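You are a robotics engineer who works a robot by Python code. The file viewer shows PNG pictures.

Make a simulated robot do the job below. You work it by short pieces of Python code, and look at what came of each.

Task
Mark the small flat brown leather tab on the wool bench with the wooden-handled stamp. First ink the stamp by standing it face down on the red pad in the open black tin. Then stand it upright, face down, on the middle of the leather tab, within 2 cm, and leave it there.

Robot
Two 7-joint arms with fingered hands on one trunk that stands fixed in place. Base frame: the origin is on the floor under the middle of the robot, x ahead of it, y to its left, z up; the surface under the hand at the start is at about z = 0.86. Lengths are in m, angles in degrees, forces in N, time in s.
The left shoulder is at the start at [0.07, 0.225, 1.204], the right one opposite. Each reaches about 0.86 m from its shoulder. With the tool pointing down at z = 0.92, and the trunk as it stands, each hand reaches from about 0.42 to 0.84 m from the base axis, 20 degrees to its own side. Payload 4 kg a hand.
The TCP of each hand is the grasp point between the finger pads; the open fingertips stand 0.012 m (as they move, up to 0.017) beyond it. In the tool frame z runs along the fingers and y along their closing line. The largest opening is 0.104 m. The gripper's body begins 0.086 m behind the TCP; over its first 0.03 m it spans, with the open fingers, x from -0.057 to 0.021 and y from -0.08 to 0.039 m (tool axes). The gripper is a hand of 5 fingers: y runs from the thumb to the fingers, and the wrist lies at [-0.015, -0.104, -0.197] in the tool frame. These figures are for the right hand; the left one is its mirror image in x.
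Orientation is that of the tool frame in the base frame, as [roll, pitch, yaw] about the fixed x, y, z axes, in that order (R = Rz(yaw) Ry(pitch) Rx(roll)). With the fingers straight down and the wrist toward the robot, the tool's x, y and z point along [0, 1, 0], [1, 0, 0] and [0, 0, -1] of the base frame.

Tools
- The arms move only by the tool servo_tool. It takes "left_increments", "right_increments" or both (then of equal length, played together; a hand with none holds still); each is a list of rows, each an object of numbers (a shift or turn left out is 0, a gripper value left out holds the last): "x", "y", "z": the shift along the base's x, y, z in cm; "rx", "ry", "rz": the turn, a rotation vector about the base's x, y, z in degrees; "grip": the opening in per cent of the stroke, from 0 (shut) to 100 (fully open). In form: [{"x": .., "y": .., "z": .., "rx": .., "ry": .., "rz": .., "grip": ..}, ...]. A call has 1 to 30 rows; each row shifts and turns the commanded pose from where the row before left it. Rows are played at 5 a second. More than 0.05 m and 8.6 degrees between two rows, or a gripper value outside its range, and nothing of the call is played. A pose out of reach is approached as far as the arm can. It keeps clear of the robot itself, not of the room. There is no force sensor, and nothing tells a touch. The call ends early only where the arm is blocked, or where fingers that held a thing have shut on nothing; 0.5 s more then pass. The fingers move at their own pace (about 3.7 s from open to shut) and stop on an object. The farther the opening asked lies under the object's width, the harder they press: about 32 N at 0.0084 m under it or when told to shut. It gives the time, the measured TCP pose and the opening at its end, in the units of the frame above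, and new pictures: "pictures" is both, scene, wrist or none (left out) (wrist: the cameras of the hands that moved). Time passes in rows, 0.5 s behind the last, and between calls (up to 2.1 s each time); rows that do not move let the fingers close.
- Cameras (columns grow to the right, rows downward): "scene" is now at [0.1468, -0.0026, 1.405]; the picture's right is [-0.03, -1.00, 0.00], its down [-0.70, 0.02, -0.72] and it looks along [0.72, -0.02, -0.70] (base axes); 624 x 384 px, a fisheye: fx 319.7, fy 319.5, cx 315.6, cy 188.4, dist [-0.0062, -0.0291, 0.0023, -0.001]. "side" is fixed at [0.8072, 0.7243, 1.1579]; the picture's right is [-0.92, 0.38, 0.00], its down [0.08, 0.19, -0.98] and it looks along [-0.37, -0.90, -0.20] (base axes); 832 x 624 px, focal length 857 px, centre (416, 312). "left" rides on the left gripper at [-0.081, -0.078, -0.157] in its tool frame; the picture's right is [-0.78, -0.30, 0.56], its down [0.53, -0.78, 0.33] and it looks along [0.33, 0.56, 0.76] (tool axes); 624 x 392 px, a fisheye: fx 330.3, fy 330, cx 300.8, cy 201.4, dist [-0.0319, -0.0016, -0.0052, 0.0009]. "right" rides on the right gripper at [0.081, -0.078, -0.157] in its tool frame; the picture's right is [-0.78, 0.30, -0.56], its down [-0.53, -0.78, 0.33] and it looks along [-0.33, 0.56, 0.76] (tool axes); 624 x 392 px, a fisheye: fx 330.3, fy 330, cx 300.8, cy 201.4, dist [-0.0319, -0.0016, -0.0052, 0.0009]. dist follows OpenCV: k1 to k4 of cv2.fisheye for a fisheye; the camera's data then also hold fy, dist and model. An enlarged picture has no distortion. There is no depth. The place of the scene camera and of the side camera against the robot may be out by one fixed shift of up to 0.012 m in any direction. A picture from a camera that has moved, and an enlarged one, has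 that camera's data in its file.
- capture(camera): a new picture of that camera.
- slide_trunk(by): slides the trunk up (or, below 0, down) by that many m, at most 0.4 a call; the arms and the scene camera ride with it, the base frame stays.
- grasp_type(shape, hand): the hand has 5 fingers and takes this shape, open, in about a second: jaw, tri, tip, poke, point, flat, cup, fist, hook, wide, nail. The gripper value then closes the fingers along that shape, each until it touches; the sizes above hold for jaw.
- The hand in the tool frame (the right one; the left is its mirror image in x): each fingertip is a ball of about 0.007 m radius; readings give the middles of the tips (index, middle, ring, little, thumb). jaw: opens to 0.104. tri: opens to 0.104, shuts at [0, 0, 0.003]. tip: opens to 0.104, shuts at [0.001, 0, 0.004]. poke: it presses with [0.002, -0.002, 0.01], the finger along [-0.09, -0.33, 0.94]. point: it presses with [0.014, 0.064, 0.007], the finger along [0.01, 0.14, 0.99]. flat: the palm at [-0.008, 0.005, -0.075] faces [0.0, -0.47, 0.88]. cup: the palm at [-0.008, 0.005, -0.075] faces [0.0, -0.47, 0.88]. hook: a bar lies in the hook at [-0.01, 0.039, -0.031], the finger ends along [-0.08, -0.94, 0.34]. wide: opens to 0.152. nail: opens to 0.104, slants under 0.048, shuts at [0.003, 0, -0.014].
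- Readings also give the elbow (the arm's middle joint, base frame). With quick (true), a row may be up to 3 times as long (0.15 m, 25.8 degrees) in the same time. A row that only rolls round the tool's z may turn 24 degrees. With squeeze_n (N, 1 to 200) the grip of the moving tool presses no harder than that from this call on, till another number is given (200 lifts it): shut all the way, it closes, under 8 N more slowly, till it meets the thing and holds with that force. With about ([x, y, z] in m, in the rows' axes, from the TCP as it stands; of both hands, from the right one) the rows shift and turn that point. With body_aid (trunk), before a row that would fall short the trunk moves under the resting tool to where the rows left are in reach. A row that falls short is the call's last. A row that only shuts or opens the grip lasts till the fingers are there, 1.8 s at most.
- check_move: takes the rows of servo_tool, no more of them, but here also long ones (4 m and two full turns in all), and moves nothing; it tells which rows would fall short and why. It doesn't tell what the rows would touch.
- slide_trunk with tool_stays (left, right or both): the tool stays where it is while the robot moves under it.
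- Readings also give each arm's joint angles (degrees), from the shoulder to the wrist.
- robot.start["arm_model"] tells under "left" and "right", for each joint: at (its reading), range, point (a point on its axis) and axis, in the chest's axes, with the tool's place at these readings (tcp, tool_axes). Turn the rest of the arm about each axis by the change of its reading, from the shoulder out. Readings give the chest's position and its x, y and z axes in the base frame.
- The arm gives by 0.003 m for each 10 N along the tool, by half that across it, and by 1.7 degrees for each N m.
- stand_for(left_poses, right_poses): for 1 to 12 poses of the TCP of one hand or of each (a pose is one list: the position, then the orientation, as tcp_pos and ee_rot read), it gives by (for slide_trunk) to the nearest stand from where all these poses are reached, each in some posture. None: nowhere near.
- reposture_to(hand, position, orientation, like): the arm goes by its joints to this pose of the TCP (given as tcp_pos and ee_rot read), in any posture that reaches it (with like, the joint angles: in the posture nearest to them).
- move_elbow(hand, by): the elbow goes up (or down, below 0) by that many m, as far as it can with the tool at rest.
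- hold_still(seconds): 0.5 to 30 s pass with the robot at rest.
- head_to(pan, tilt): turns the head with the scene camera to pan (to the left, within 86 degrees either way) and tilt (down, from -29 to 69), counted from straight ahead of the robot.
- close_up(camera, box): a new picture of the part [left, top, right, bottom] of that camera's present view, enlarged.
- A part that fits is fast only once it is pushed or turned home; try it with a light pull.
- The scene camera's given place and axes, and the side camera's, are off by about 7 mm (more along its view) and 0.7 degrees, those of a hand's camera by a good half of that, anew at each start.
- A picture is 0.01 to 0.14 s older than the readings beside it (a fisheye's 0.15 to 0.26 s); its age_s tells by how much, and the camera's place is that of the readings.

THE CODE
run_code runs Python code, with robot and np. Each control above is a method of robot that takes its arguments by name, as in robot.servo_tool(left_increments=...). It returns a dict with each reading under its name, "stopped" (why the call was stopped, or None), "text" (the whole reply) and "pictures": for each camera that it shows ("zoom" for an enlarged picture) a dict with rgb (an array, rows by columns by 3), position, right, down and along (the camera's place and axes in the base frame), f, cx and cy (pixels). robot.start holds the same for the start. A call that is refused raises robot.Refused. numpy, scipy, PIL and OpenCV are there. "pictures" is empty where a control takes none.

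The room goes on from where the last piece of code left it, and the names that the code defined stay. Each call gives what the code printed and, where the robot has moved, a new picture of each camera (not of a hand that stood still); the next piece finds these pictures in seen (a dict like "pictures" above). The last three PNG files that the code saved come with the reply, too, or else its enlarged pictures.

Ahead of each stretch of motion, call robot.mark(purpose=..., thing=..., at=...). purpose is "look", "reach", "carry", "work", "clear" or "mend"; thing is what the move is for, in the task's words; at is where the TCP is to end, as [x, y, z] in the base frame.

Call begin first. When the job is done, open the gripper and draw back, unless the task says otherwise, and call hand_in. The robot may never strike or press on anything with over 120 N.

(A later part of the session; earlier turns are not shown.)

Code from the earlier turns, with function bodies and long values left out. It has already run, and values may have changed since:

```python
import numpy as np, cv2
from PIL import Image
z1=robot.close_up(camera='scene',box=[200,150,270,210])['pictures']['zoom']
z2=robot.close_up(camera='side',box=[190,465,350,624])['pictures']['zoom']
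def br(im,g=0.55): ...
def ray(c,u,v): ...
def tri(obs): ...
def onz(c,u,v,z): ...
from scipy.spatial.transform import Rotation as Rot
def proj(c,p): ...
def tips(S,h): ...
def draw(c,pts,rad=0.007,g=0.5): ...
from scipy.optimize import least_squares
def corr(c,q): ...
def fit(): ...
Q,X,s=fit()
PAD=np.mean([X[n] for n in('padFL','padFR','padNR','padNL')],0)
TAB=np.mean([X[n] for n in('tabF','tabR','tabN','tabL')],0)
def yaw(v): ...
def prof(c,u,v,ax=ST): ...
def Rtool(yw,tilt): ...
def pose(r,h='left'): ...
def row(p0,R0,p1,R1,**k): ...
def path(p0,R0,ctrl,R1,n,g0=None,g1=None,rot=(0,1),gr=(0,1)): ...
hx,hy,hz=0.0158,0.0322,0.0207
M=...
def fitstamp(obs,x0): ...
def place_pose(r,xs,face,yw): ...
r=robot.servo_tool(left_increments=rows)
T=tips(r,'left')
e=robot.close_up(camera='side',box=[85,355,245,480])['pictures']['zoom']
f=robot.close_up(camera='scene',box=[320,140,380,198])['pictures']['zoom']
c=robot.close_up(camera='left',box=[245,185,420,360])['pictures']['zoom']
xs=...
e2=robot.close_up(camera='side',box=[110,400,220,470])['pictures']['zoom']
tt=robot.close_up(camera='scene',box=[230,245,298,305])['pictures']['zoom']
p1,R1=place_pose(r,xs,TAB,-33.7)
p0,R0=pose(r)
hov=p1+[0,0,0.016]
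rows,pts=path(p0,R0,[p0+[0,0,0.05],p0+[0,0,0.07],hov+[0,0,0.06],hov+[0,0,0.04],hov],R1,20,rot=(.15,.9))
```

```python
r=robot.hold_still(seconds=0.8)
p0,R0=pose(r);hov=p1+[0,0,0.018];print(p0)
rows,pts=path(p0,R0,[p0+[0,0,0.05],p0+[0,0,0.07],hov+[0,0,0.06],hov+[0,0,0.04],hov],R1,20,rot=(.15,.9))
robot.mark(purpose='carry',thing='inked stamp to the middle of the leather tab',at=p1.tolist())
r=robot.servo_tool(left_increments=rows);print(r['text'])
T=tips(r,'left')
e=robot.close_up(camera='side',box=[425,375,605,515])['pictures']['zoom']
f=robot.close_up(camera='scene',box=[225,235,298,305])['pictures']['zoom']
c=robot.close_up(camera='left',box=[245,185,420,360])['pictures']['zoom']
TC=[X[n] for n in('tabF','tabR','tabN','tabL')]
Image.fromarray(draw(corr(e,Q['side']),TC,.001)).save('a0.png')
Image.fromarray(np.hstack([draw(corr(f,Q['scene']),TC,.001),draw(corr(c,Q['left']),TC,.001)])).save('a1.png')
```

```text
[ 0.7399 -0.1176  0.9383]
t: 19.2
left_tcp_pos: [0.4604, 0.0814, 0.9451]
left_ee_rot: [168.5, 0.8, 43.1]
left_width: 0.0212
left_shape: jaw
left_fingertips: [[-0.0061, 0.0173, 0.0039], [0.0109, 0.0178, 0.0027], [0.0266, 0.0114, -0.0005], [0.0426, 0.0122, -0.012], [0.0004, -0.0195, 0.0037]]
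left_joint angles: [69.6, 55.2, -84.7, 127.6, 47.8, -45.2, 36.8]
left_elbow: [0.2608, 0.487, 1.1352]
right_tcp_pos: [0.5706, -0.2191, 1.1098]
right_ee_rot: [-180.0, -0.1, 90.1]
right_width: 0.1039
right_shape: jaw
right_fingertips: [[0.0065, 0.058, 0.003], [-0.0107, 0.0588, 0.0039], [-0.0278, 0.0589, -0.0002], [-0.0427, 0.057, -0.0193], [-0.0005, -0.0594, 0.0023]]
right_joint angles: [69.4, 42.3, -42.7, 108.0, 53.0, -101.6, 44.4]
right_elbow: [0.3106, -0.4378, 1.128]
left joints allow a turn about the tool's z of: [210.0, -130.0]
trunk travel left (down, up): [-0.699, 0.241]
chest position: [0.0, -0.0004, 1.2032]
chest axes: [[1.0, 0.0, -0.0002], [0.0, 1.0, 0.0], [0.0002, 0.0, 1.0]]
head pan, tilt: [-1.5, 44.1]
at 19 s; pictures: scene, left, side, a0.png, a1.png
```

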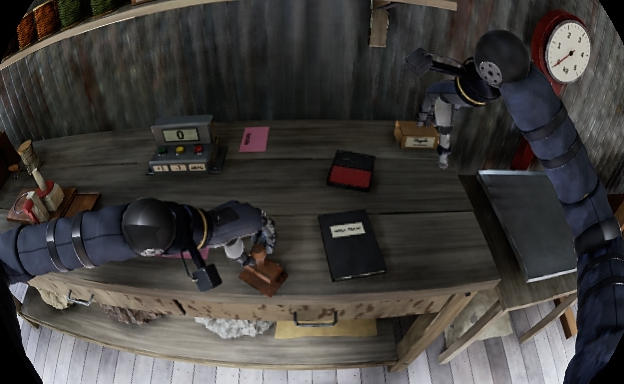

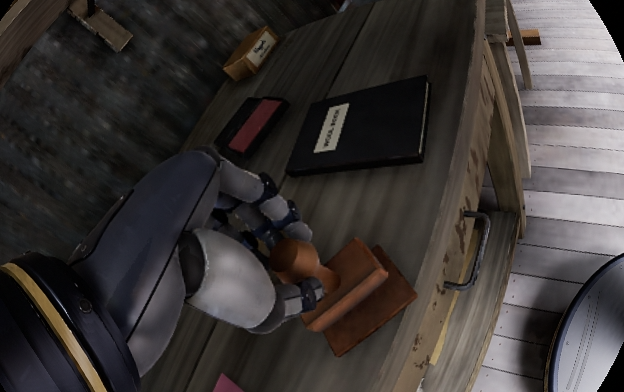

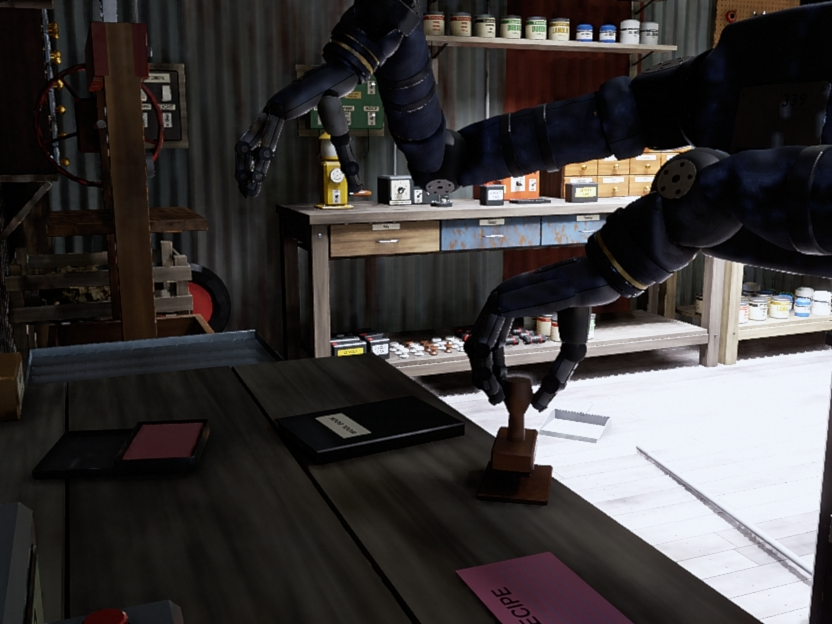

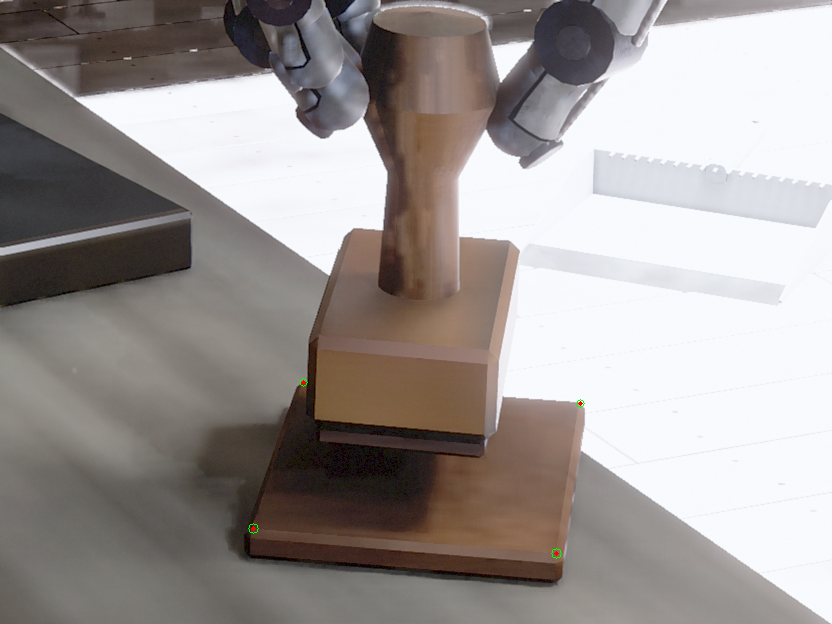

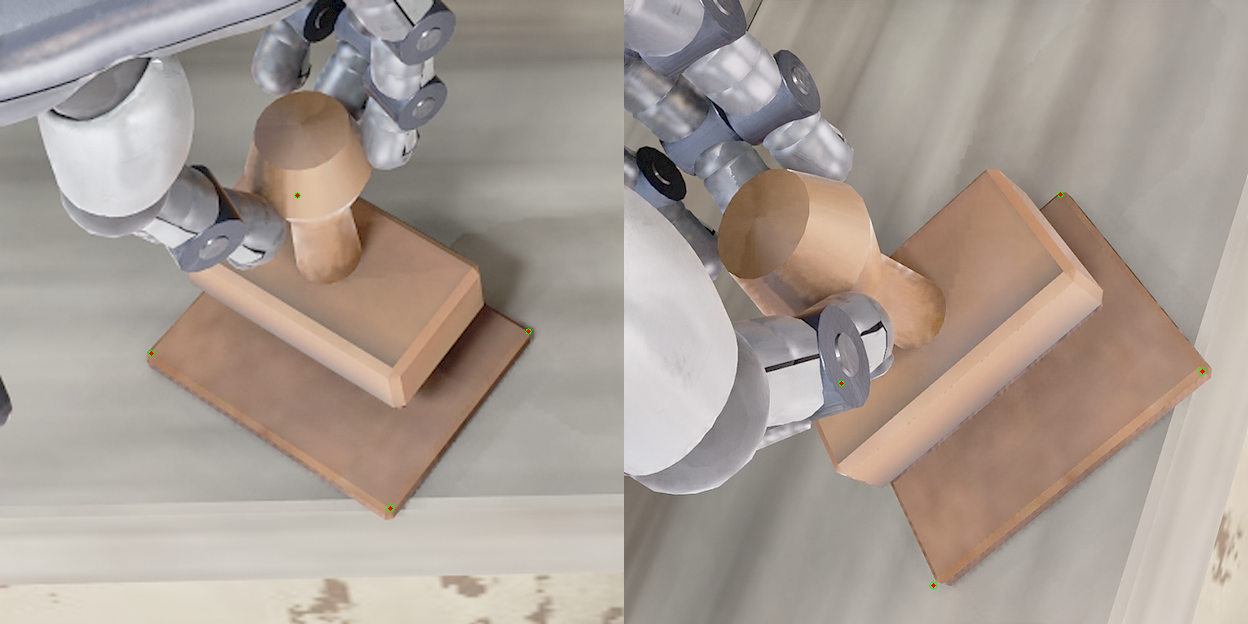

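```python
xs=fitstamp([('scene',f,dict(NR=(393,364),FR=(471,266),top=(302,130))),
 ('side',e,dict(NL=(488,349),NR=(510,241),FR=(353,229),FL=(320,334),rNL=(483,457),rFL=(320,441),top=(431,21))),
 ('left',c,dict(FR=(365,170),NR=(437,271),NL=(212,464)))],[.46,.08,.88,0,0,-33])
p0,R0=pose(r);p1,R1=place_pose(r,xs,TAB+[0,0,-0.003],xs[5]);print(p1-p0,(R1*R0.inv()).as_rotvec(degrees=True))
assert np.linalg.norm((p1-p0)[:2])<0.005 and -0.023<(p1-p0)[2]<-0.015
rows,pts=path(p0,R0,[p1],R1,5,rot=(0,.7))
robot.mark(purpose='work',thing='stand the stamp on the leather tab to mark it',at=p1.tolist())
r=robot.servo_tool(left_increments=rows);print(r['text'])
e=robot.close_up(camera='side',box=[425,375,605,515])['pictures']['zoom']
f=robot.close_up(camera='scene',box=[225,235,298,305])['pictures']['zoom']
c=robot.close_up(camera='left',box=[245,185,420,360])['pictures']['zoom']
Image.fromarray(draw(corr(e,Q['side']),TC,.001)).save('a0.png')
Image.fromarray(np.hstack([draw(corr(f,Q['scene']),TC,.001),draw(corr(c,Q['left']),TC,.001)])).save('a1.png')
```

```text
face centre [0.4647 0.0811 0.8825] rpy [ -0.4  -1.1 -32.6] rms mm 0.68
[-0.00125534  0.00040405 -0.01938218] [0.93011455 0.7670598  0.00370138]
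t: 20.4
left_tcp_pos: [0.4579, 0.081, 0.9302]
left_ee_rot: [169.5, 0.6, 43.0]
left_width: 0.0212
left_shape: jaw
left_fingertips: [[-0.0061, 0.0173, 0.0039], [0.0109, 0.0178, 0.0027], [0.0266, 0.0114, -0.0005], [0.0426, 0.0122, -0.012], [0.0004, -0.0195, 0.0037]]
left_joint angles: [68.0, 54.5, -85.3, 126.6, 46.3, -45.0, 36.7]
left_elbow: [0.2626, 0.4817, 1.1279]
right_tcp_pos: [0.5684, -0.2192, 1.1097]
right_ee_rot: [-180.0, -0.1, 90.1]
right_width: 0.1039
right_shape: jaw
right_fingertips: [[0.0065, 0.058, 0.003], [-0.0107, 0.0588, 0.0039], [-0.0278, 0.0589, -0.0002], [-0.0427, 0.057, -0.0193], [-0.0005, -0.0594, 0.0023]]
right_joint angles: [69.4, 42.3, -42.7, 108.1, 52.9, -101.6, 44.4]
right_elbow: [0.3106, -0.4378, 1.128]
left joints allow a turn about the tool's z of: [210.0, -130.0]
trunk travel left (down, up): [-0.699, 0.241]
chest position: [-0.0008, 0.0001, 1.2032]
chest axes: [[1.0, 0.0, 0.0007], [0.0, 1.0, 0.0001], [-0.0007, -0.0001, 1.0]]
head pan, tilt: [-1.5, 44.1]
at 20 s; pictures: scene, left, side, a0.png, a1.png
```

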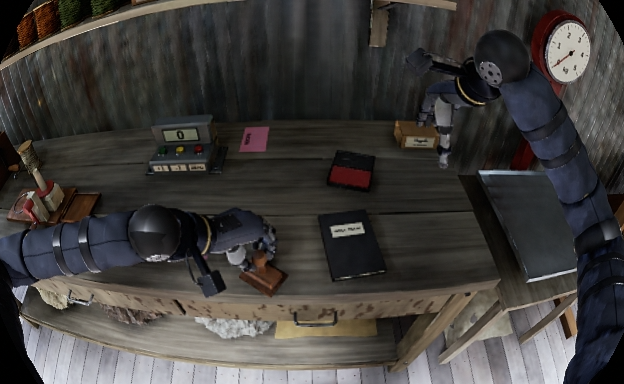

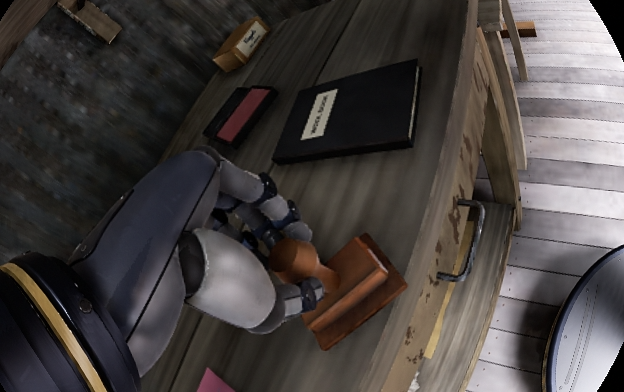

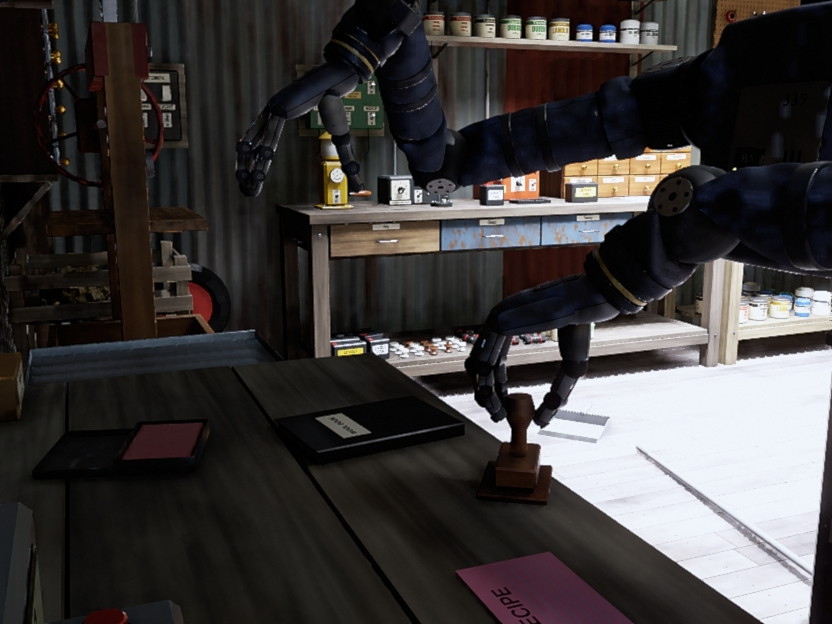

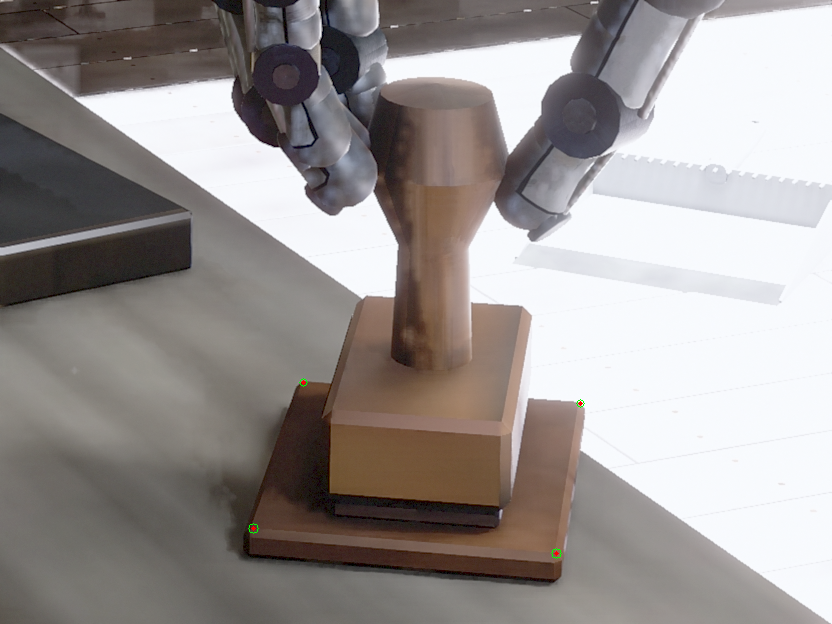

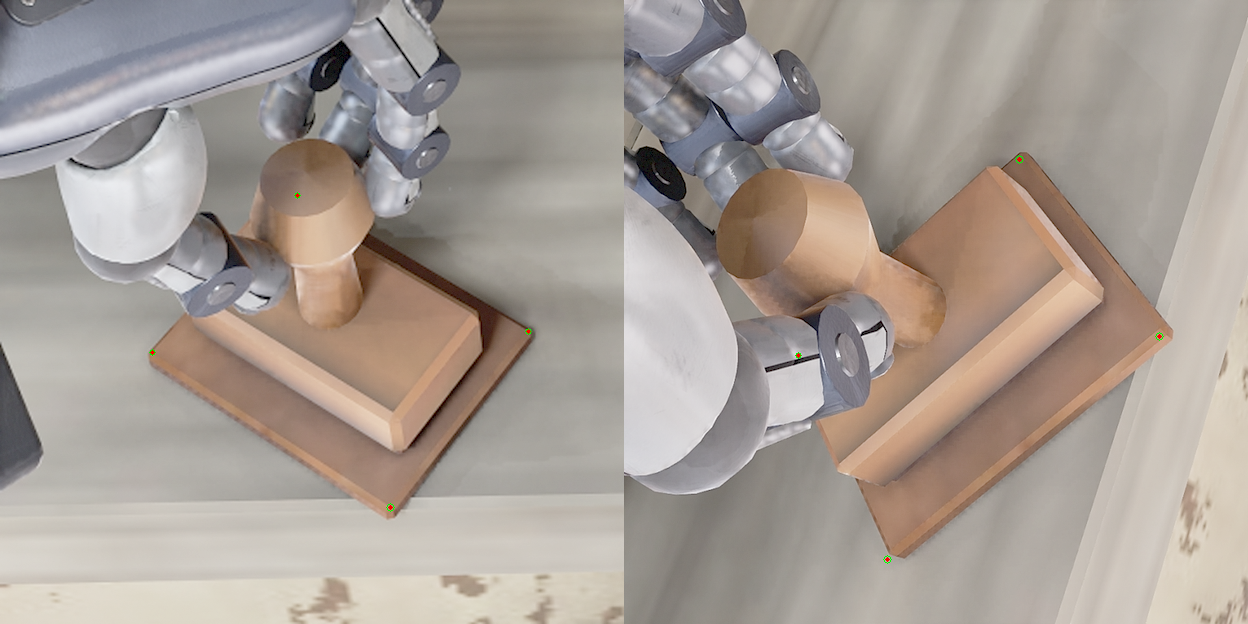

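```python
p0,R0=pose(r);end=p0+[0.0,0.06,0.15]
rows,pts=path(p0,R0,[p0+[0,0,0.07],p0+[0,0,0.10],end],R0,10,55,100)
rows=[dict(z=0.3,grip=28),dict(grip=55)]+rows
ck=robot.check_move(left_increments=rows)['text'];print(ck)
if 'every row is in reach' in ck:
    robot.mark(purpose='clear',thing='stamp left standing on the leather tab',at=end.tolist())
    r=robot.servo_tool(left_increments=rows);print(r['text'])
    e=robot.close_up(camera='side',box=[425,375,605,515])['pictures']['zoom']
    f=robot.close_up(camera='scene',box=[225,235,298,305])['pictures']['zoom']
    n2=robot.capture(camera='scene')['pictures']['scene']
    Image.fromarray(draw(corr(e,Q['side']),TC,.001)).save('a0.png')
    Image.fromarray(draw(corr(f,Q['scene']),TC,.001)).save('a1.png')
    Image.fromarray(draw(corr(n2,Q['scene']),[v for k,v in X.items() if k[0] in 'plc' or k[:2] in('ta','bk')],0.001)).resize((1248,768)).save('a2.png')
```

```text
every row is in reach
left fingertips at the last pose, as now bent (base frame): [[0.466, 0.124, 1.077], [0.478, 0.136, 1.078], [0.486, 0.151, 1.08], [0.497, 0.162, 1.092], [0.446, 0.154, 1.072]]
t: 24.3
left_tcp_pos: [0.4587, 0.1412, 1.0779]
left_ee_rot: [169.9, 0.8, 43.2]
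left_width: 0.1035
left_shape: jaw
left_fingertips: [[-0.0056, 0.0588, 0.0022], [0.0122, 0.0582, 0.0037], [0.0281, 0.0591, 0.0017], [0.0423, 0.0551, -0.0174], [0.0007, -0.0595, 0.0018]]
left_joint angles: [87.5, 65.9, -77.0, 129.0, 81.7, -53.7, 20.5]
left_elbow: [0.224, 0.5185, 1.2011]
right_tcp_pos: [0.57, -0.2191, 1.109]
right_ee_rot: [-179.9, -0.1, 90.1]
right_width: 0.1039
right_shape: jaw
right_fingertips: [[0.0065, 0.058, 0.003], [-0.0107, 0.0588, 0.0039], [-0.0278, 0.0589, -0.0002], [-0.0427, 0.057, -0.0193], [-0.0005, -0.0594, 0.0023]]
right_joint angles: [69.3, 42.4, -42.7, 108.1, 52.9, -101.5, 44.4]
right_elbow: [0.3124, -0.4382, 1.1288]
left joints allow a turn about the tool's z of: [200.0, -140.0]
trunk travel left (down, up): [-0.699, 0.241]
chest position: [-0.0005, -0.0005, 1.2043]
chest axes: [[1.0, 0.0, -0.0003], [0.0, 1.0, 0.0001], [0.0003, -0.0001, 1.0]]
head pan, tilt: [-1.5, 44.1]
at 24 s; pictures: scene, left, side, a0.png, a1.png, a2.png
```

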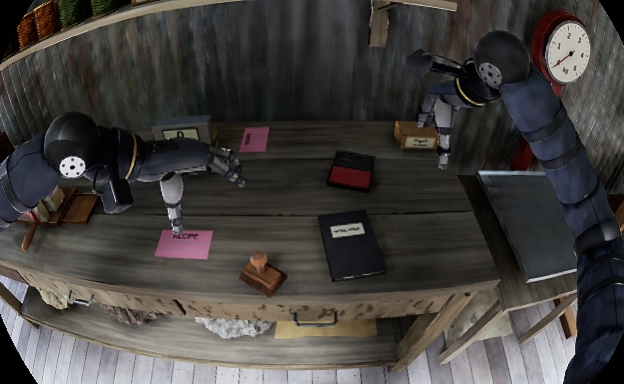

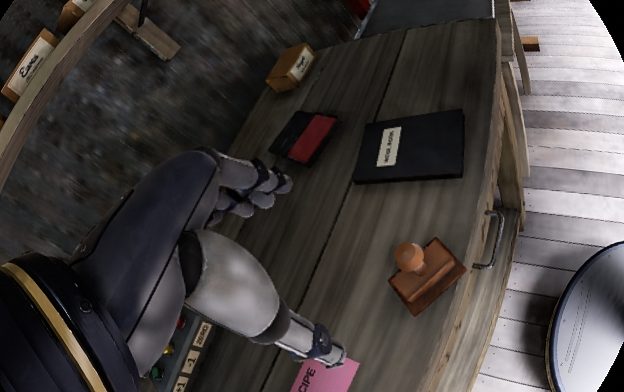

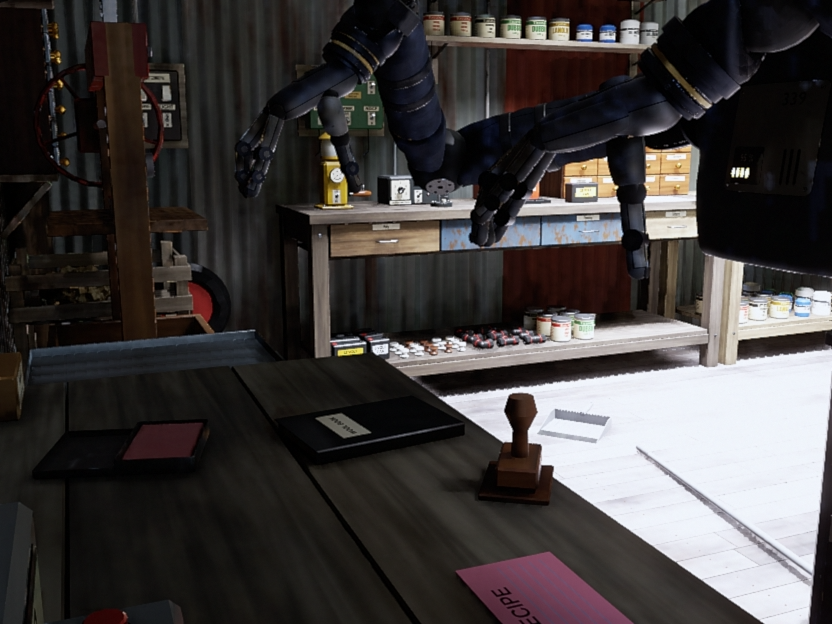

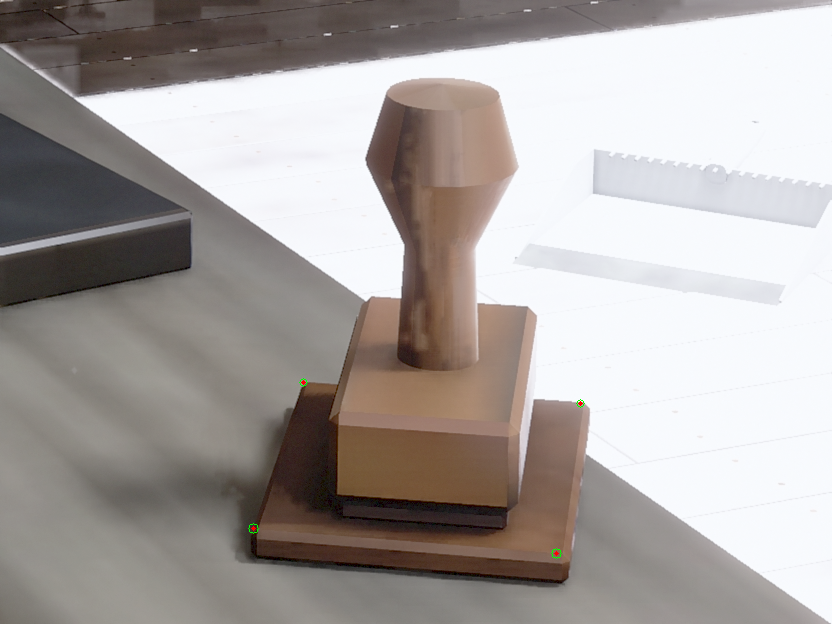

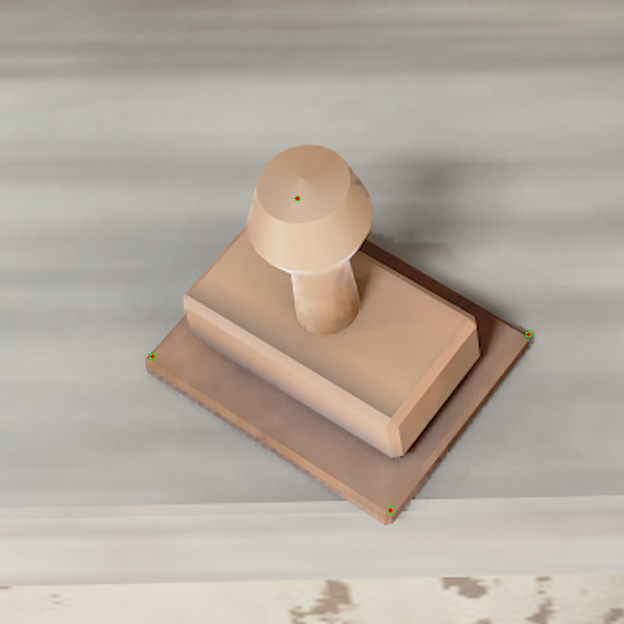

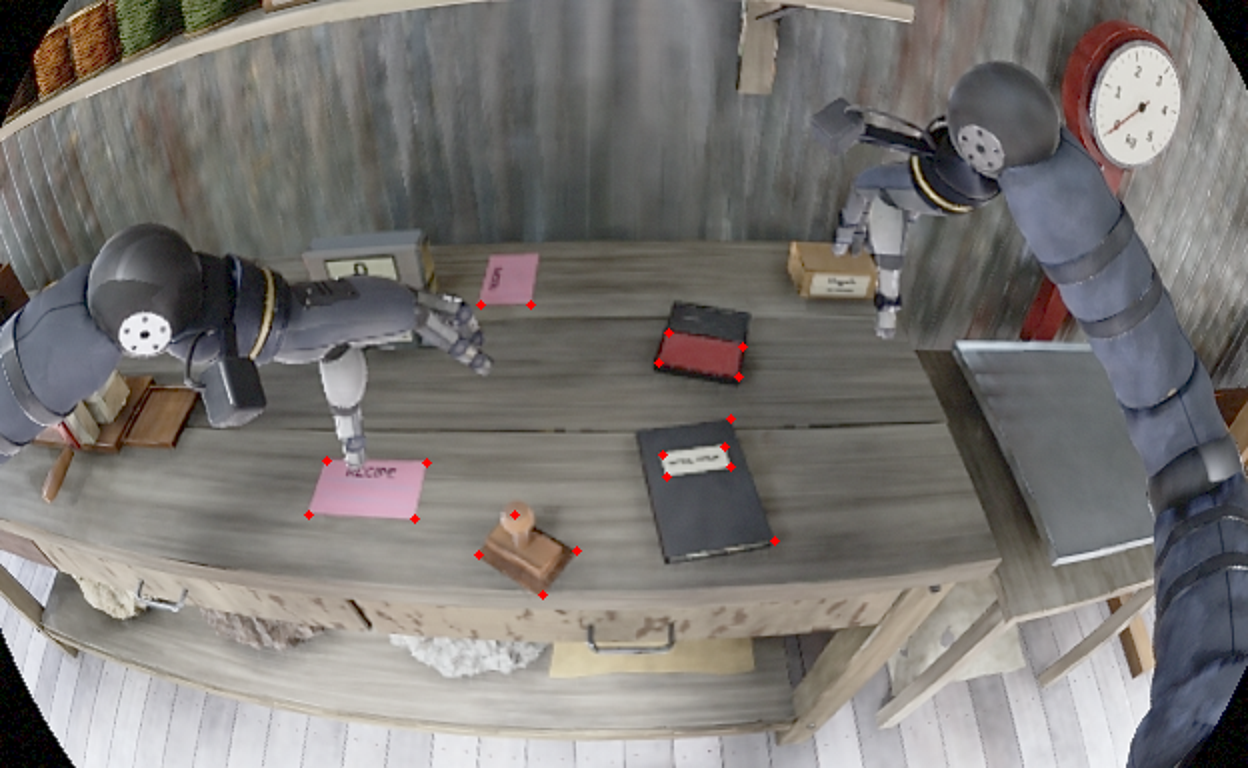

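```python
xs=fitstamp([('scene',f,dict(NR=(390,417),FR=(469,318),NL=(189,292),top=(303,184))),
 ('side',e,dict(NL=(509,423),NR=(528,307),FR=(372,297),FL=(340,411),rNL=(505,529),rFL=(342,518),top=(443,94)))],[.46,.08,.87,0,0,-33])
tc=(onz(corr(f,Q['scene']),149,360,.8661)+onz(corr(f,Q['scene']),526,339,.8661))/2
print(tc,'offset mm',(1000*np.linalg.norm(xs[:2]-tc[:2])).round(1),'tab moved mm',(1000*np.linalg.norm(TAB[:2]-tc[:2])).round(1))
```

```text
face centre [0.4605 0.0837 0.8674] rpy [  0.    0.1 -32.9] rms mm 0.27
[0.4614 0.0831 0.8661] offset mm 1.1 tab moved mm 1.3
at 24 s; pictures: none, as the robot has not moved
```

Request:
hand_in()

```text
Handed in.
```

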